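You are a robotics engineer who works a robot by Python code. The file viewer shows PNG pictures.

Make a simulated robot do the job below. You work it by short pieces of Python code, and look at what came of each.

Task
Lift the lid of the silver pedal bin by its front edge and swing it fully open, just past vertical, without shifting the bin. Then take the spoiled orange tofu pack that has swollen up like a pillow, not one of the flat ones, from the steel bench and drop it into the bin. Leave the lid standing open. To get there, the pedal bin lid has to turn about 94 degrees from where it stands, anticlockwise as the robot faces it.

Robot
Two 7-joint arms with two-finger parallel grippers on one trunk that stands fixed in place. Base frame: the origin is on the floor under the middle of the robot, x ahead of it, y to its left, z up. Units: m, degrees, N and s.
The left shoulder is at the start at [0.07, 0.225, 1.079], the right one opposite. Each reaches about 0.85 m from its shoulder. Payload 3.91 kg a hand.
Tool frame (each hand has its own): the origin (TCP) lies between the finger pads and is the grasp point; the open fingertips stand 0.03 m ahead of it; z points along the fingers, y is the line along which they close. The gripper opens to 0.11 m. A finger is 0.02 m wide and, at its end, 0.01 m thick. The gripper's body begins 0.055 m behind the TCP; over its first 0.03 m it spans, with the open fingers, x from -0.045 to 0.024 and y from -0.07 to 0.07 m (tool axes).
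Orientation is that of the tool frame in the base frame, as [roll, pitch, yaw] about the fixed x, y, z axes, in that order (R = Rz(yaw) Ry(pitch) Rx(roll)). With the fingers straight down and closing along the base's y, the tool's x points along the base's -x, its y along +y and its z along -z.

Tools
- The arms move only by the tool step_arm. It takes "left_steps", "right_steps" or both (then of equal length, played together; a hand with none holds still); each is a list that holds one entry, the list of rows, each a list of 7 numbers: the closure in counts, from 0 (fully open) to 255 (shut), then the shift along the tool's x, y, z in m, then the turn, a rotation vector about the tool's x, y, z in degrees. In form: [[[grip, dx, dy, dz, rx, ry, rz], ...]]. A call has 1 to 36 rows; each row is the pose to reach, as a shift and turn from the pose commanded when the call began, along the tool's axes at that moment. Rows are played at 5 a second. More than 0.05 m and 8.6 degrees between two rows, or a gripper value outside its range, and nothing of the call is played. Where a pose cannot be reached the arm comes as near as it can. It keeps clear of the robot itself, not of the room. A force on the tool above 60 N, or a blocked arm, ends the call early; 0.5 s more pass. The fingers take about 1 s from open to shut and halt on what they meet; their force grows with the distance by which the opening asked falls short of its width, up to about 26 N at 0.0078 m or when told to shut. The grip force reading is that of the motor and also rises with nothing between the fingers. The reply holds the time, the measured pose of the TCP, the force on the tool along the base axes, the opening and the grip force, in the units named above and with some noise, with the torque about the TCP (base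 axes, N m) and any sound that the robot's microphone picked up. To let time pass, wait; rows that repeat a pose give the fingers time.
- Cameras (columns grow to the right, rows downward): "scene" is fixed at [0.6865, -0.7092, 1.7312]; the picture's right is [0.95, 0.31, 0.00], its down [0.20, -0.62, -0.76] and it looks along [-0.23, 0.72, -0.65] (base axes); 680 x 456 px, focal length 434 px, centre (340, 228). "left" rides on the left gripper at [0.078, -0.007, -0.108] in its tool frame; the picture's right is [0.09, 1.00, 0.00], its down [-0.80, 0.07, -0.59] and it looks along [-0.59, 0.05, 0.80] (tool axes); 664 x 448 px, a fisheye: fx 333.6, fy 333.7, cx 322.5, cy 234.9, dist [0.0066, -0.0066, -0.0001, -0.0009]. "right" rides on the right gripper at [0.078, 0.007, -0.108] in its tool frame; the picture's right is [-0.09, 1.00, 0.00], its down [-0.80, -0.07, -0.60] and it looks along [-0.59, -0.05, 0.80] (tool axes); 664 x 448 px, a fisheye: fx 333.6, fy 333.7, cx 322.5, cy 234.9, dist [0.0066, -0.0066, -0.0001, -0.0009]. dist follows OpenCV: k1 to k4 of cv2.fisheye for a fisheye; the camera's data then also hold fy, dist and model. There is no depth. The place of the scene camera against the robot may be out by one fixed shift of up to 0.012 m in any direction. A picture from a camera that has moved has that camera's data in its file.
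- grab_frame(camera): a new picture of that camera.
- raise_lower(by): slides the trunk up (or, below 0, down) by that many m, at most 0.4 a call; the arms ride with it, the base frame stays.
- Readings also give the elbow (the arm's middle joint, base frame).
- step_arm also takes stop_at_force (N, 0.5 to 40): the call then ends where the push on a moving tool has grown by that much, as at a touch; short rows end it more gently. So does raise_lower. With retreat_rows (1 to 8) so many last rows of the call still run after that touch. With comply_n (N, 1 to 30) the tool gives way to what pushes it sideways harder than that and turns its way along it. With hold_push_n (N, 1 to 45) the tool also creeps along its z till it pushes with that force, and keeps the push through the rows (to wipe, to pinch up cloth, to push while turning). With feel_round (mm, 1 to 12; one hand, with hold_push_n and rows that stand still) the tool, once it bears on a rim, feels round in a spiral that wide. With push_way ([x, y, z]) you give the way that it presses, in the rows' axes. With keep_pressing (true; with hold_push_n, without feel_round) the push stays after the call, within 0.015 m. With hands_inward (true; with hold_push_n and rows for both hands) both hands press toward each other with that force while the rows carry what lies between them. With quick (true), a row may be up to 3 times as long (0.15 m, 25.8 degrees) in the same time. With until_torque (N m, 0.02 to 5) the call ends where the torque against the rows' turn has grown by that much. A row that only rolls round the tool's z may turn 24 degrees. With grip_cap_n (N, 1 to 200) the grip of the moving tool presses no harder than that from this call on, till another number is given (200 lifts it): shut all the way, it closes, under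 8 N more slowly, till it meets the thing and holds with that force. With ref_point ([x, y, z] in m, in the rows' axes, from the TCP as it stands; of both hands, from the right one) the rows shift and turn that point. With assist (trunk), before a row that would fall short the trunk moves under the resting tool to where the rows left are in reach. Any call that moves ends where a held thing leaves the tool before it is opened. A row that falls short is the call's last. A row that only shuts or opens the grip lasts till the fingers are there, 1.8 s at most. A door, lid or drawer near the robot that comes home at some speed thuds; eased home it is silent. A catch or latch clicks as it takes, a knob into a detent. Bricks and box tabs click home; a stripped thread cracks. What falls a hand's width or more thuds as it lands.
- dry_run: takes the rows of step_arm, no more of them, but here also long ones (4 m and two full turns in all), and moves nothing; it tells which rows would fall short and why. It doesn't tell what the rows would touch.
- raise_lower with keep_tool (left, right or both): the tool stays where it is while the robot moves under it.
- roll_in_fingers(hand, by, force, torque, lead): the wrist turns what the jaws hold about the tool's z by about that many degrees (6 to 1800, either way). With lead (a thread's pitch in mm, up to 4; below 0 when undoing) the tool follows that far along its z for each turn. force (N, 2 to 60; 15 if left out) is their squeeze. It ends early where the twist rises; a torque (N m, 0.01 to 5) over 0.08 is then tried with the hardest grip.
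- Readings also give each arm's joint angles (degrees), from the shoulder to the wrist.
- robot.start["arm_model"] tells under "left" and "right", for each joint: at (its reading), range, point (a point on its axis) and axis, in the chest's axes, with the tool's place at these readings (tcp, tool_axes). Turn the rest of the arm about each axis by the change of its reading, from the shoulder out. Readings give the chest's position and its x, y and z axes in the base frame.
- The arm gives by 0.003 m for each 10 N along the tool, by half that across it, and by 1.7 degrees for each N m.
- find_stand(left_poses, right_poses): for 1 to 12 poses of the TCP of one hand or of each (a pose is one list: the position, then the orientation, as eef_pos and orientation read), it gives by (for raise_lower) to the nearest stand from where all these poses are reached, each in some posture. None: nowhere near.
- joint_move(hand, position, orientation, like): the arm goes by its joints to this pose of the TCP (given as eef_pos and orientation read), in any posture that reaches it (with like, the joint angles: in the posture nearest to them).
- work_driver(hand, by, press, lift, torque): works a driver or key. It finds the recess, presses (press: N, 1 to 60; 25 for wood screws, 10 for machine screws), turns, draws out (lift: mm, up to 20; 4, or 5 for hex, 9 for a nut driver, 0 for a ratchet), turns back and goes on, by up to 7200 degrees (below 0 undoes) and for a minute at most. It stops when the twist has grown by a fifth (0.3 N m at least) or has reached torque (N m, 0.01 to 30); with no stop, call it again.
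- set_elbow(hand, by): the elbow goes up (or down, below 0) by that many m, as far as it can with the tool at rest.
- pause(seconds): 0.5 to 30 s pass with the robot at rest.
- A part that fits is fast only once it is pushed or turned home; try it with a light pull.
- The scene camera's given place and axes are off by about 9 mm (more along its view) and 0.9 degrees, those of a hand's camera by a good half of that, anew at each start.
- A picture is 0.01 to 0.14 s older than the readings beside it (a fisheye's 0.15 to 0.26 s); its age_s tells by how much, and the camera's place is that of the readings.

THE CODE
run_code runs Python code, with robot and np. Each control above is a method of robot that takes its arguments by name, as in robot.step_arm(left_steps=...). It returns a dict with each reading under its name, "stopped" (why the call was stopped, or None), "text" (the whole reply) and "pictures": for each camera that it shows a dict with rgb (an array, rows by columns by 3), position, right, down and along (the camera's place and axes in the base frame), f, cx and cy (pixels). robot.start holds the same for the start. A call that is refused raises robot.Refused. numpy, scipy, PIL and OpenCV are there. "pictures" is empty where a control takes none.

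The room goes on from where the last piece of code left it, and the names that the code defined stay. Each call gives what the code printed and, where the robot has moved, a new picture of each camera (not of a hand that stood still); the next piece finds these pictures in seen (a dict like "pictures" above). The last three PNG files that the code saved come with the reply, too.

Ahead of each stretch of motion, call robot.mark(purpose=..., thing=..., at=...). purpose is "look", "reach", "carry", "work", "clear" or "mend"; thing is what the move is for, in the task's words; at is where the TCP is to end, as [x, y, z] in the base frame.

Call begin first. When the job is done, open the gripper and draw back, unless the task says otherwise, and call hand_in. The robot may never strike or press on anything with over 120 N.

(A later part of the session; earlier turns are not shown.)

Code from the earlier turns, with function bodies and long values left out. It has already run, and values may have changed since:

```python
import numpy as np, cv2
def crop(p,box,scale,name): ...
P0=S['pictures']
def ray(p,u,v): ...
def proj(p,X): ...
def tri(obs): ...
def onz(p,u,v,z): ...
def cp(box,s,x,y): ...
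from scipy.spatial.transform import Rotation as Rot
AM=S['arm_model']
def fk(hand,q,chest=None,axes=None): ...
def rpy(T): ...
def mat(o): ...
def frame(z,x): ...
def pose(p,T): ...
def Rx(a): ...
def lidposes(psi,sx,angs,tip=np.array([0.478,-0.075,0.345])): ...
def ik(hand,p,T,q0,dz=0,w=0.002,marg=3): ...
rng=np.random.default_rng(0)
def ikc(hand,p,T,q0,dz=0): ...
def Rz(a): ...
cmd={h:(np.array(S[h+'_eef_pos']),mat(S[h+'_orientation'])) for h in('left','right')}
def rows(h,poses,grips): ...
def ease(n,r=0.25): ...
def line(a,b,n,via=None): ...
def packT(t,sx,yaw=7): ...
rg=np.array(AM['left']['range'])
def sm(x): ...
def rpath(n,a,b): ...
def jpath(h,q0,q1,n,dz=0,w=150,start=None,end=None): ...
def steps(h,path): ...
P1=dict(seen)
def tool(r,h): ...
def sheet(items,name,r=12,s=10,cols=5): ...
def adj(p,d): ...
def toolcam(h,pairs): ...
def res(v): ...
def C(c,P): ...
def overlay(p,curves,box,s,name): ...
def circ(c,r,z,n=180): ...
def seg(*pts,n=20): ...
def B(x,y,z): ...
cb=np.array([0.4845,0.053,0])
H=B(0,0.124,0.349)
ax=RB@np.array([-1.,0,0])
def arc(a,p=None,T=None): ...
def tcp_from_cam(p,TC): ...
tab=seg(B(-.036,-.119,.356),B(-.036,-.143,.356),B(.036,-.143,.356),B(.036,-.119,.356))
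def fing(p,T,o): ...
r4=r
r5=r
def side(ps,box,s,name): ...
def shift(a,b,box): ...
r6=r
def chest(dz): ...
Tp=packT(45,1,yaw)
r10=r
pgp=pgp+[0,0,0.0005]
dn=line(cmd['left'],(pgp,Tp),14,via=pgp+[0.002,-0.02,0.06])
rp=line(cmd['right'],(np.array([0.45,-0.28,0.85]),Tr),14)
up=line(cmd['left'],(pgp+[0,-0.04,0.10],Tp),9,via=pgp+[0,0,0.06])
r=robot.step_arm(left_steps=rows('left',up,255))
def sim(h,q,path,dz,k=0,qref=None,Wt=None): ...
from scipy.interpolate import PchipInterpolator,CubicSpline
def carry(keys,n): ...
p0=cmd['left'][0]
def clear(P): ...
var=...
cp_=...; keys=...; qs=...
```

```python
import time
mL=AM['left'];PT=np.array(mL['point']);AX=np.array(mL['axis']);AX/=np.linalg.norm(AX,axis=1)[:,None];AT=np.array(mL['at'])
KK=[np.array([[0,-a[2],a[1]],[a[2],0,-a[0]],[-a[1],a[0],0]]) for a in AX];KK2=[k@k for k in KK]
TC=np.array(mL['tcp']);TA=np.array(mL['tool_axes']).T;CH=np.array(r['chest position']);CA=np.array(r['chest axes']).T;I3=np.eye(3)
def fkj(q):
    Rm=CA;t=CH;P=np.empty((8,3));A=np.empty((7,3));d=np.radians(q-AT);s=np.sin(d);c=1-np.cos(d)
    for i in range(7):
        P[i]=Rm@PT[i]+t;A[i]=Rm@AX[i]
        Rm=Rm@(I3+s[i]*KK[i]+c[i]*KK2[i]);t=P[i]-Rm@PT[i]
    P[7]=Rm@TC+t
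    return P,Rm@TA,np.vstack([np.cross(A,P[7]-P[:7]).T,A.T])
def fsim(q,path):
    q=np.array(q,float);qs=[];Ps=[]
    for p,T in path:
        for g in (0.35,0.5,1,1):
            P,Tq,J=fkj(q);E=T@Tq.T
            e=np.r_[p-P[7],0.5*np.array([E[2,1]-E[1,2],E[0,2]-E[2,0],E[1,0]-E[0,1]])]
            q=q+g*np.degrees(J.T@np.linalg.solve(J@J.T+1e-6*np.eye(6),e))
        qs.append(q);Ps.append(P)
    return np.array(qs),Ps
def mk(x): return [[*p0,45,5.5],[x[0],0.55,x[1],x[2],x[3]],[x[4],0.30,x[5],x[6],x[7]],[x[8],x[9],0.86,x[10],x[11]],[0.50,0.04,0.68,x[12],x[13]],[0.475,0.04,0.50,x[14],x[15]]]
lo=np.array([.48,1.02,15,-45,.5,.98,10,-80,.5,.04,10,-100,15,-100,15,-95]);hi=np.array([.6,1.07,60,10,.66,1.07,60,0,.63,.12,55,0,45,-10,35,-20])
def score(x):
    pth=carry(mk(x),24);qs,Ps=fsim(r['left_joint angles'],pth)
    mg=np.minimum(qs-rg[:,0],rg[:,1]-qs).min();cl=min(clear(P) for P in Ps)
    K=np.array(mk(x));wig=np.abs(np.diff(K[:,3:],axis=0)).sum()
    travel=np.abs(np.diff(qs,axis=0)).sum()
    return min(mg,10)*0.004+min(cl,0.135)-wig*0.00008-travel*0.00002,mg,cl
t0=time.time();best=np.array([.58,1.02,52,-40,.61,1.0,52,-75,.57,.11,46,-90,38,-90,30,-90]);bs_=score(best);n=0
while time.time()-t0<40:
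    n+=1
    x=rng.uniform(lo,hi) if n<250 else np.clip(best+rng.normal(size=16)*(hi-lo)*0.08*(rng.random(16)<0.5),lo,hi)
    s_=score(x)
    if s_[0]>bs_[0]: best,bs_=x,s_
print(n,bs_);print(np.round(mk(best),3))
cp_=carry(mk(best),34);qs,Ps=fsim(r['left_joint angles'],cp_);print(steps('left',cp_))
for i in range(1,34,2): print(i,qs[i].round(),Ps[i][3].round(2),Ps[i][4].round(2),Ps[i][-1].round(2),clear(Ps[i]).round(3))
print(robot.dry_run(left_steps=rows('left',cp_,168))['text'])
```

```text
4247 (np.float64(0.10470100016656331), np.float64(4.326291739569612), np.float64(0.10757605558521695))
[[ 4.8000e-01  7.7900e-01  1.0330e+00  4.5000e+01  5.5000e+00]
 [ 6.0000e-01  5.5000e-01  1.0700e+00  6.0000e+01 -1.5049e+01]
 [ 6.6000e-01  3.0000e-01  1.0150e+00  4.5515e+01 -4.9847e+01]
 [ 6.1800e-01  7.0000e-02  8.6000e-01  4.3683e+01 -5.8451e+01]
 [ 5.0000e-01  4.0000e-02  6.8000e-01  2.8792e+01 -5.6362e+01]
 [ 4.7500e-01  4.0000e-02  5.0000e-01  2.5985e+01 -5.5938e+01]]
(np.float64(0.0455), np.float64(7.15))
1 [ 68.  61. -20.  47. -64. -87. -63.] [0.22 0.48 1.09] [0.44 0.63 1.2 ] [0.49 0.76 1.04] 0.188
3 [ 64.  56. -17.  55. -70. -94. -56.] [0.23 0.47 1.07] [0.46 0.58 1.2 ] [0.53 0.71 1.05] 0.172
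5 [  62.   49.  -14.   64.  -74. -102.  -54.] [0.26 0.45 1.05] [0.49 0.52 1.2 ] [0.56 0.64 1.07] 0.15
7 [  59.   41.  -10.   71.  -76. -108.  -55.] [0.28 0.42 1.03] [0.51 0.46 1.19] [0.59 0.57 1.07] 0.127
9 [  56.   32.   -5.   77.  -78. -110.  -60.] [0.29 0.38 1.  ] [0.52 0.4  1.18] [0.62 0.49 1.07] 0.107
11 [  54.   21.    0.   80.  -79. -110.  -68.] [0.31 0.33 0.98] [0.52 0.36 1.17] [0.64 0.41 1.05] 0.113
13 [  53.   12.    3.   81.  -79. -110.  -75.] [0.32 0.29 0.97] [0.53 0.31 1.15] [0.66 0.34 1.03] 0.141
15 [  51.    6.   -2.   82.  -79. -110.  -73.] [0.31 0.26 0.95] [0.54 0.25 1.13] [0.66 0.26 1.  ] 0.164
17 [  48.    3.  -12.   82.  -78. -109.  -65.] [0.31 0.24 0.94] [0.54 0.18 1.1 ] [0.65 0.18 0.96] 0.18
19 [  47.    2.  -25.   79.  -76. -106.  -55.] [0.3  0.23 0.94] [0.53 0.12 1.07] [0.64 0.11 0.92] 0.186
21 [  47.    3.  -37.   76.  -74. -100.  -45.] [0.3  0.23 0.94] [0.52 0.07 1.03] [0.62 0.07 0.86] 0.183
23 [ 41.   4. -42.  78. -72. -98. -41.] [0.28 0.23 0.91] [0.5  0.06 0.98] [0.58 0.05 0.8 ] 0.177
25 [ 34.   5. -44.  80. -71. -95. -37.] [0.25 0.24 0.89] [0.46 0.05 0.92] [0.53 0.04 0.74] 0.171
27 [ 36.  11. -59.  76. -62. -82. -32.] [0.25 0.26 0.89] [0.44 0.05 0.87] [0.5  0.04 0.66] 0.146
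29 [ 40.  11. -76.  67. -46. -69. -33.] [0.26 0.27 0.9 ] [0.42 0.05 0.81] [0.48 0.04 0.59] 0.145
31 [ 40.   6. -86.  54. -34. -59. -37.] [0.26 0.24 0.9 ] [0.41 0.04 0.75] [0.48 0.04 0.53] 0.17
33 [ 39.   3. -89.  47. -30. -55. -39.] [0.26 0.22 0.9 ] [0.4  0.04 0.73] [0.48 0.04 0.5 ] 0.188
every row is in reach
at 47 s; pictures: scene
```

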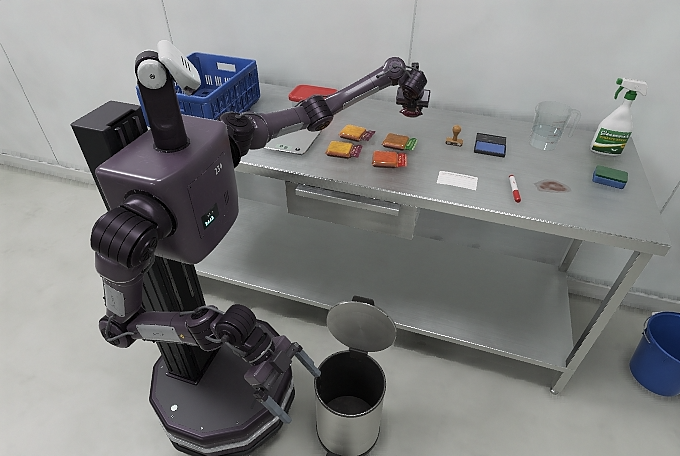

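```python
keys=mk(best);keys[-1][0]=0.478;keys[-1][1]=0.045;keys[-2][1]=0.045
cp_=carry(keys,36);qs,Ps=fsim(r['left_joint angles'],cp_)
d_=robot.dry_run(left_steps=rows('left',cp_,168))['text'];print(steps('left',cp_),min(clear(P) for P in Ps),d_)
assert d_.startswith('every')
robot.mark(purpose='carry',thing='swollen orange tofu pack',at=[float(x) for x in cp_[-1][0]])
r=robot.step_arm(left_steps=rows('left',cp_,172));print(r['text']);cmd['left']=cp_[-1]
```

```text
(np.float64(0.0433), np.float64(6.7)) 0.10567677212054616 every row is in reach
clock: 54.7
left_eef_pos: [0.4765, 0.0424, 0.5008]
left_orientation: [-180.0, -26.3, 34.0]
left_force: [-0.4, 0.0, -1.7]
left_ft_torque: [-0.02, -0.01, -0.01]
left_opening: 0.0402
left_finger_force: 8.4
left_joint angles: [36.5, 5.2, -83.9, 49.8, -24.6, -58.5, -47.2]
left_elbow: [0.25, 0.2321, 0.8906]
right_eef_pos: [0.4486, -0.2815, 0.8511]
right_orientation: [-179.9, 44.8, 170.2]
right_force: [0.5, -0.2, 0.3]
right_ft_torque: [-0.01, 0.03, 0.02]
right_opening: 0.1095
right_finger_force: 0.0
right_joint angles: [-20.4, 4.9, 6.9, 137.1, -4.1, -72.5, 12.4]
right_elbow: [-0.0147, -0.2523, 0.8425]
left joints allow a turn about the tool's z of: [190.0, -150.0]
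trunk travel left (down, up): [-0.624, 0.316]
chest position: [0.0033, -0.0009, 1.1287]
chest axes: [[1.0, 0.0, -0.003], [0.0, 1.0, 0.0007], [0.003, -0.0007, 1.0]]
at 55 s; pictures: scene, left
```

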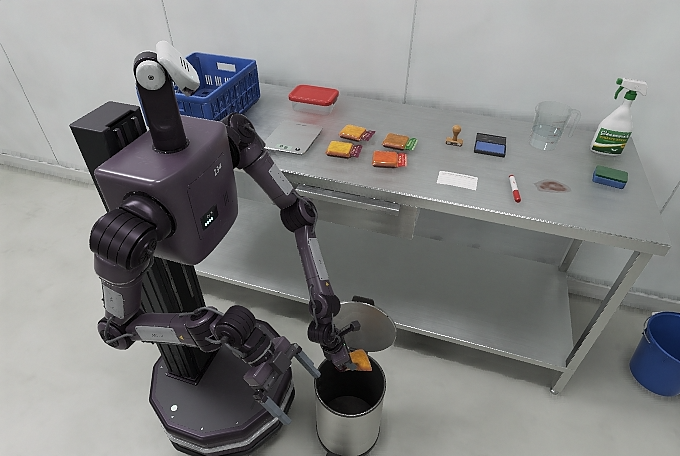

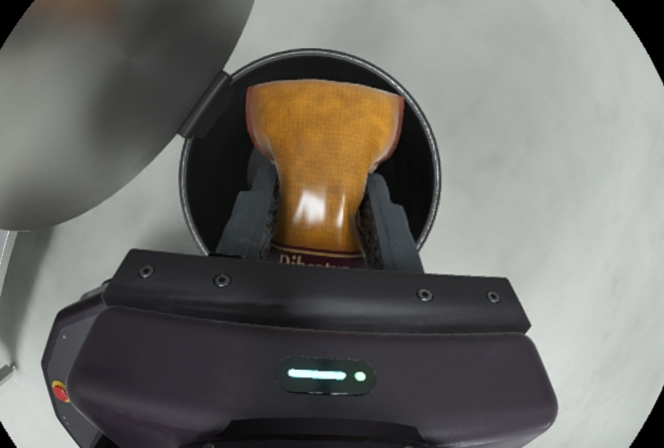

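```python
P14=dict(seen)
robot.mark(purpose='carry',thing='swollen orange tofu pack',at=[0.477,0.043,0.361])
r=robot.raise_lower(by=-0.14);print(r['text'])
cmd['left']=tool(r,'left')
if r['stopped'] is None and np.linalg.norm(np.array(r['left_eef_pos'])-[0.477,0.043,0.361])<0.012:
    robot.mark(purpose='clear',thing='swollen orange tofu pack',at=[0.477,0.043,0.361])
    r=robot.step_arm(left_steps=rows('left',[cmd['left']],0));print(r['text'])
```

```text
clock: 57.0
left_eef_pos: [0.4778, 0.0436, 0.3612]
left_orientation: [-180.0, -26.3, 34.0]
left_force: [0.0, -0.5, -3.4]
left_ft_torque: [0.02, -0.01, 0.0]
left_opening: 0.0402
left_finger_force: 7.9
left_joint angles: [36.9, 4.9, -84.6, 49.3, -25.3, -58.0, -46.2]
left_elbow: [0.2526, 0.231, 0.7501]
right_eef_pos: [0.4487, -0.2809, 0.7118]
right_orientation: [180.0, 44.8, 169.9]
right_force: [0.3, 0.8, -0.6]
right_ft_torque: [0.0, 0.03, -0.01]
right_opening: 0.1095
right_finger_force: 0.0
right_joint angles: [-20.4, 5.0, 6.9, 137.1, -4.2, -72.5, 12.7]
right_elbow: [-0.0154, -0.2536, 0.7017]
trunk travel left (down, up): [-0.484, 0.456]
chest position: [0.0025, -0.0004, 0.9898]
chest axes: [[1.0, 0.0, -0.0028], [0.0, 1.0, 0.0008], [0.0028, -0.0008, 1.0]]
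clock: 59.3
left_eef_pos: [0.479, 0.045, 0.3593]
left_orientation: [179.9, -26.0, 34.1]
left_force: [0.6, -0.7, 0.3]
left_mean force: [-0.1, -0.17, -0.37]
left_ft_torque: [0.02, 0.03, 0.0]
left_opening: 0.1097
left_finger_force: 0.0
left_joint angles: [36.9, 4.9, -84.4, 49.0, -25.3, -57.5, -46.3]
left_elbow: [0.2526, 0.231, 0.7501]
right_eef_pos: [0.4489, -0.2808, 0.7114]
right_orientation: [-179.9, 44.8, 170.0]
right_force: [-0.1, -1.2, 0.3]
right_mean force: [0.01, 0.13, 0.07]
right_ft_torque: [-0.02, 0.02, -0.02]
right_opening: 0.1095
right_finger_force: 0.1
right_joint angles: [-20.4, 5.0, 6.8, 137.0, -4.2, -72.4, 12.7]
right_elbow: [-0.0154, -0.2536, 0.7017]
left joints allow a turn about the tool's z of: [190.0, -150.0]
trunk travel left (down, up): [-0.484, 0.456]
chest position: [0.0025, -0.0004, 0.9898]
chest axes: [[1.0, 0.0, -0.0028], [0.0, 1.0, 0.0007], [0.0028, -0.0007, 1.0]]
at 59 s; pictures: scene, right, left
```

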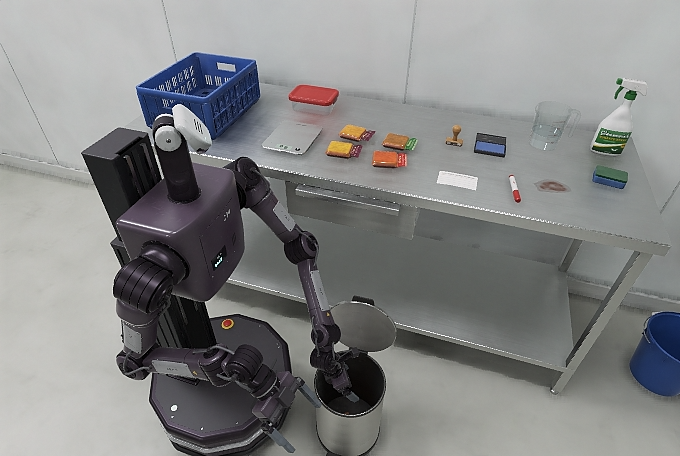

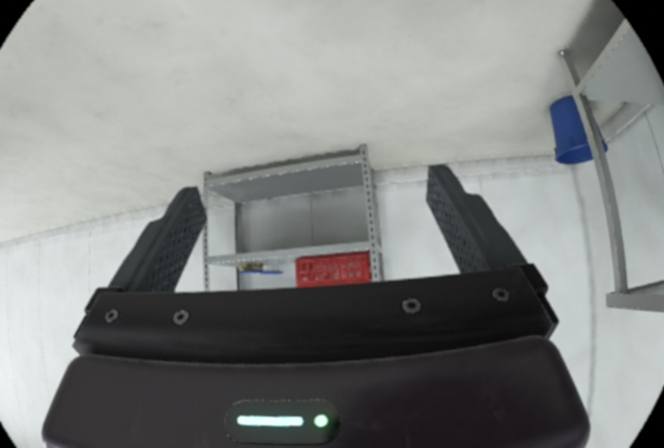

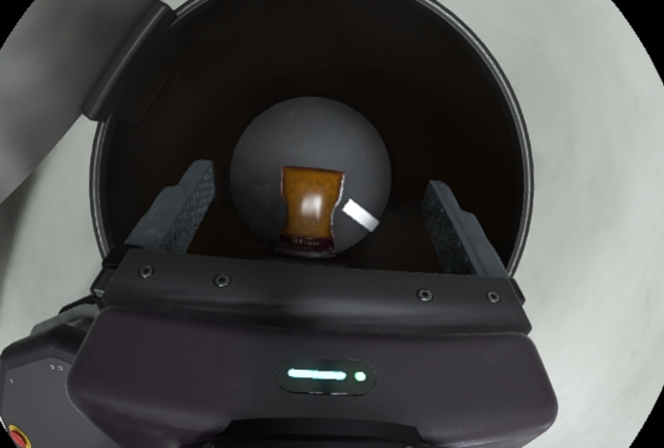

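```python
P15=dict(seen)
robot.mark(purpose='clear',thing='pedal bin',at=[0.479,0.045,0.71])
r=robot.raise_lower(by=0.35);print(r['text'])
g={c:robot.grab_frame(camera=c)['pictures'][c] for c in('scene','left')}
print('bin shift px',shift(P0['scene'],g['scene'],(355,428,392,456)))
print('packs shift px',shift(P1['scene'],g['scene'],(322,138,420,172)))
def lidc(a):
    Ra=Rot.from_rotvec(ax*np.radians(a)).as_matrix()
    return (np.vstack([circ(cb,0.123,0.349),tab])-H)@Ra.T+H
overlay(C('scene',g),[lidc(94),circ(cb,0.123,0.349)],(290,280,420,456),6,'a.png')
overlay(C('left',g),[lidc(94),circ(cb,0.123,0.349)],(40,30,440,270),3,'b.png')
crop(P15['left'],(220,90,410,270),5,'c.png')
```

```text
clock: 64.0
left_eef_pos: [0.4782, 0.0443, 0.7092]
left_orientation: [179.9, -26.0, 34.1]
left_force: [0.1, -1.0, 0.5]
left_ft_torque: [0.04, -0.01, -0.01]
left_opening: 0.1097
left_finger_force: 0.1
left_joint angles: [36.7, 5.0, -84.2, 49.0, -24.9, -57.6, -46.8]
left_elbow: [0.2505, 0.2327, 1.0995]
right_eef_pos: [0.4478, -0.2813, 1.0598]
right_orientation: [-179.9, 44.7, 170.2]
right_force: [-1.0, -0.2, -0.4]
right_ft_torque: [0.03, 0.02, 0.0]
right_opening: 0.1095
right_finger_force: 0.1
right_joint angles: [-20.7, 5.0, 6.7, 137.0, -3.7, -72.2, 12.1]
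right_elbow: [-0.0187, -0.2535, 1.055]
trunk travel left (down, up): [-0.834, 0.106]
chest position: [0.0039, -0.0007, 1.3397]
chest axes: [[1.0, 0.0, -0.0029], [0.0, 1.0, 0.0006], [0.0029, -0.0006, 1.0]]
bin shift px (0.999, array([-0.02, -0.02], dtype=float32))
packs shift px (0.988, array([0.04, 0.05], dtype=float32))
at 64 s; pictures: scene, right, left, a.png, b.png, c.png
```

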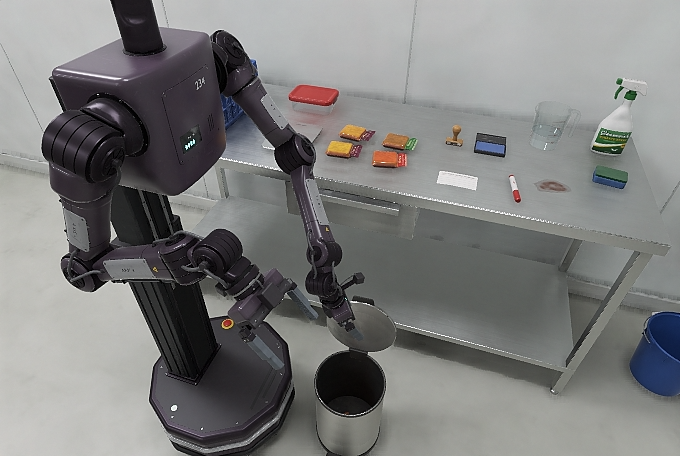

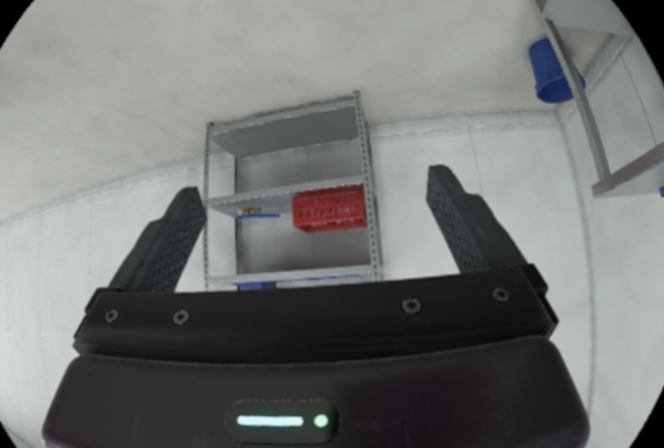

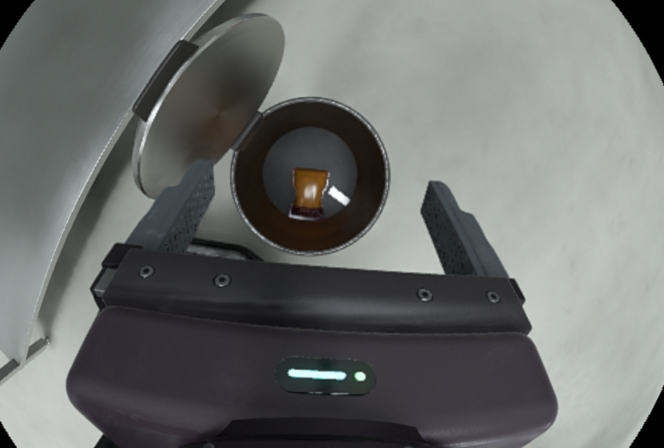

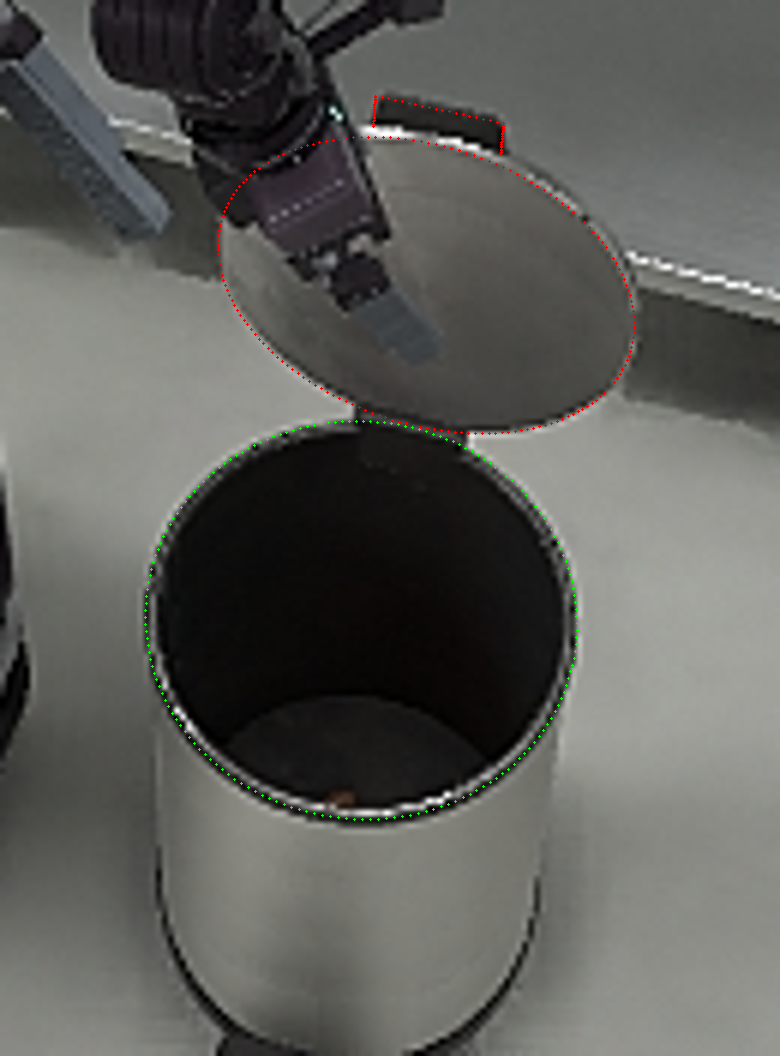

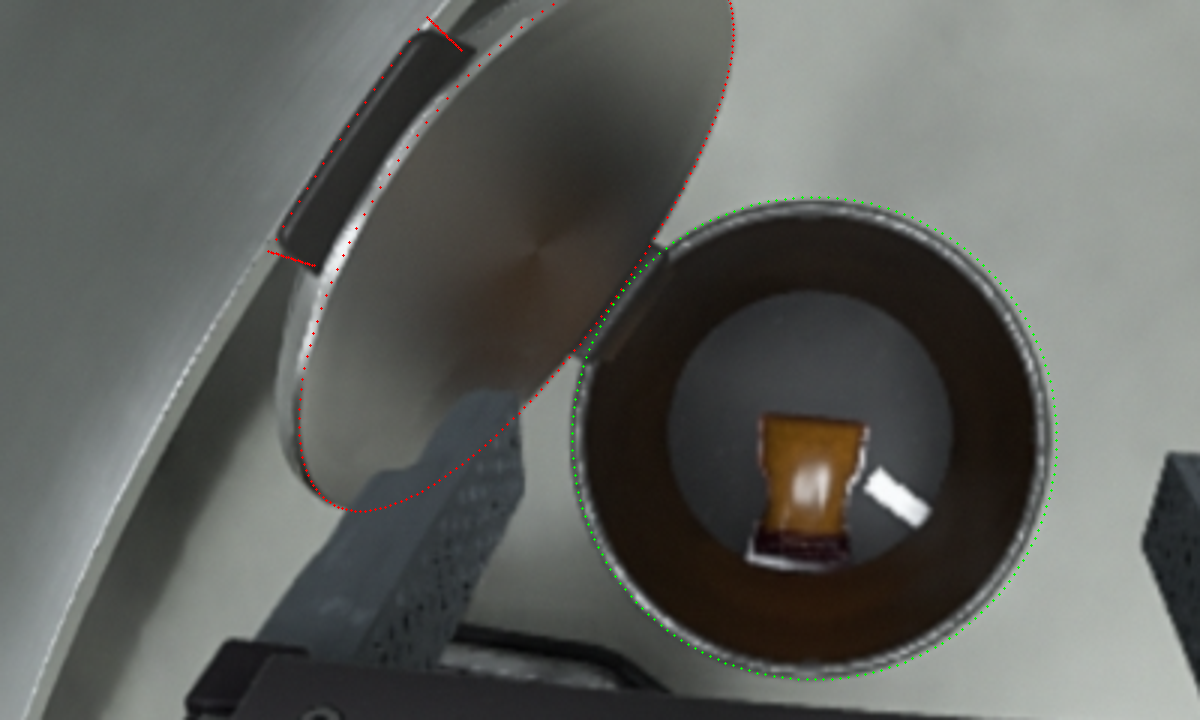

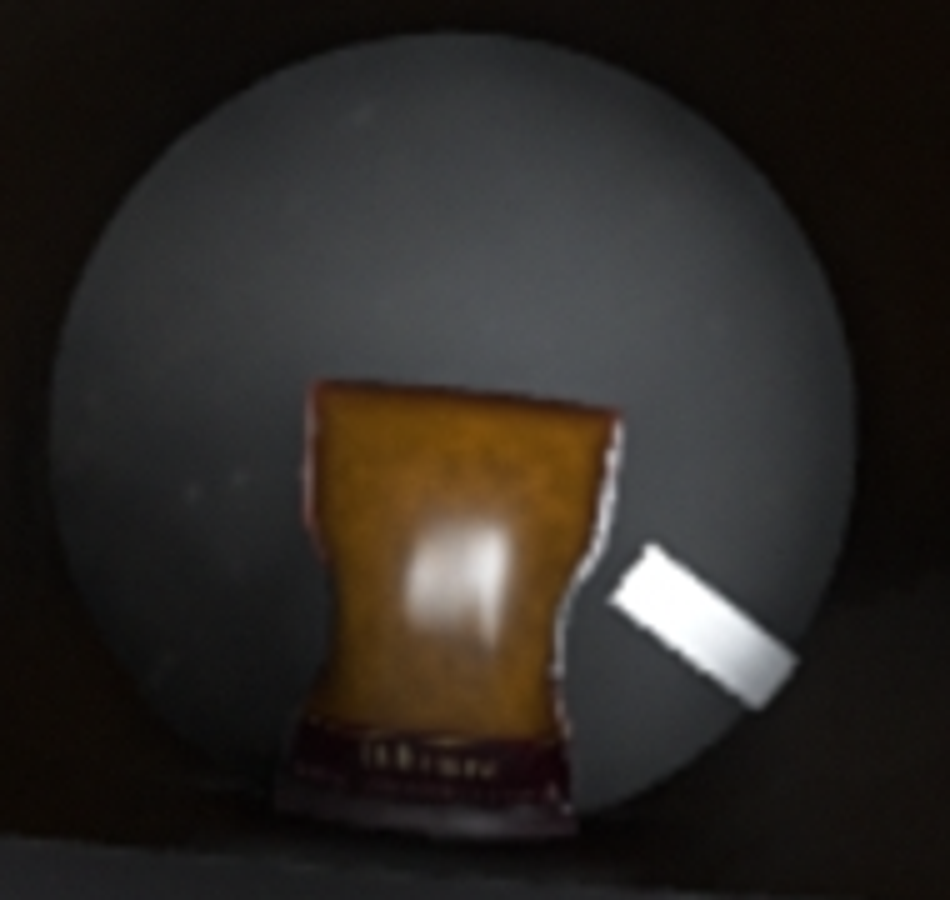

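Request:
hand_in()

```text
Handed in.
```

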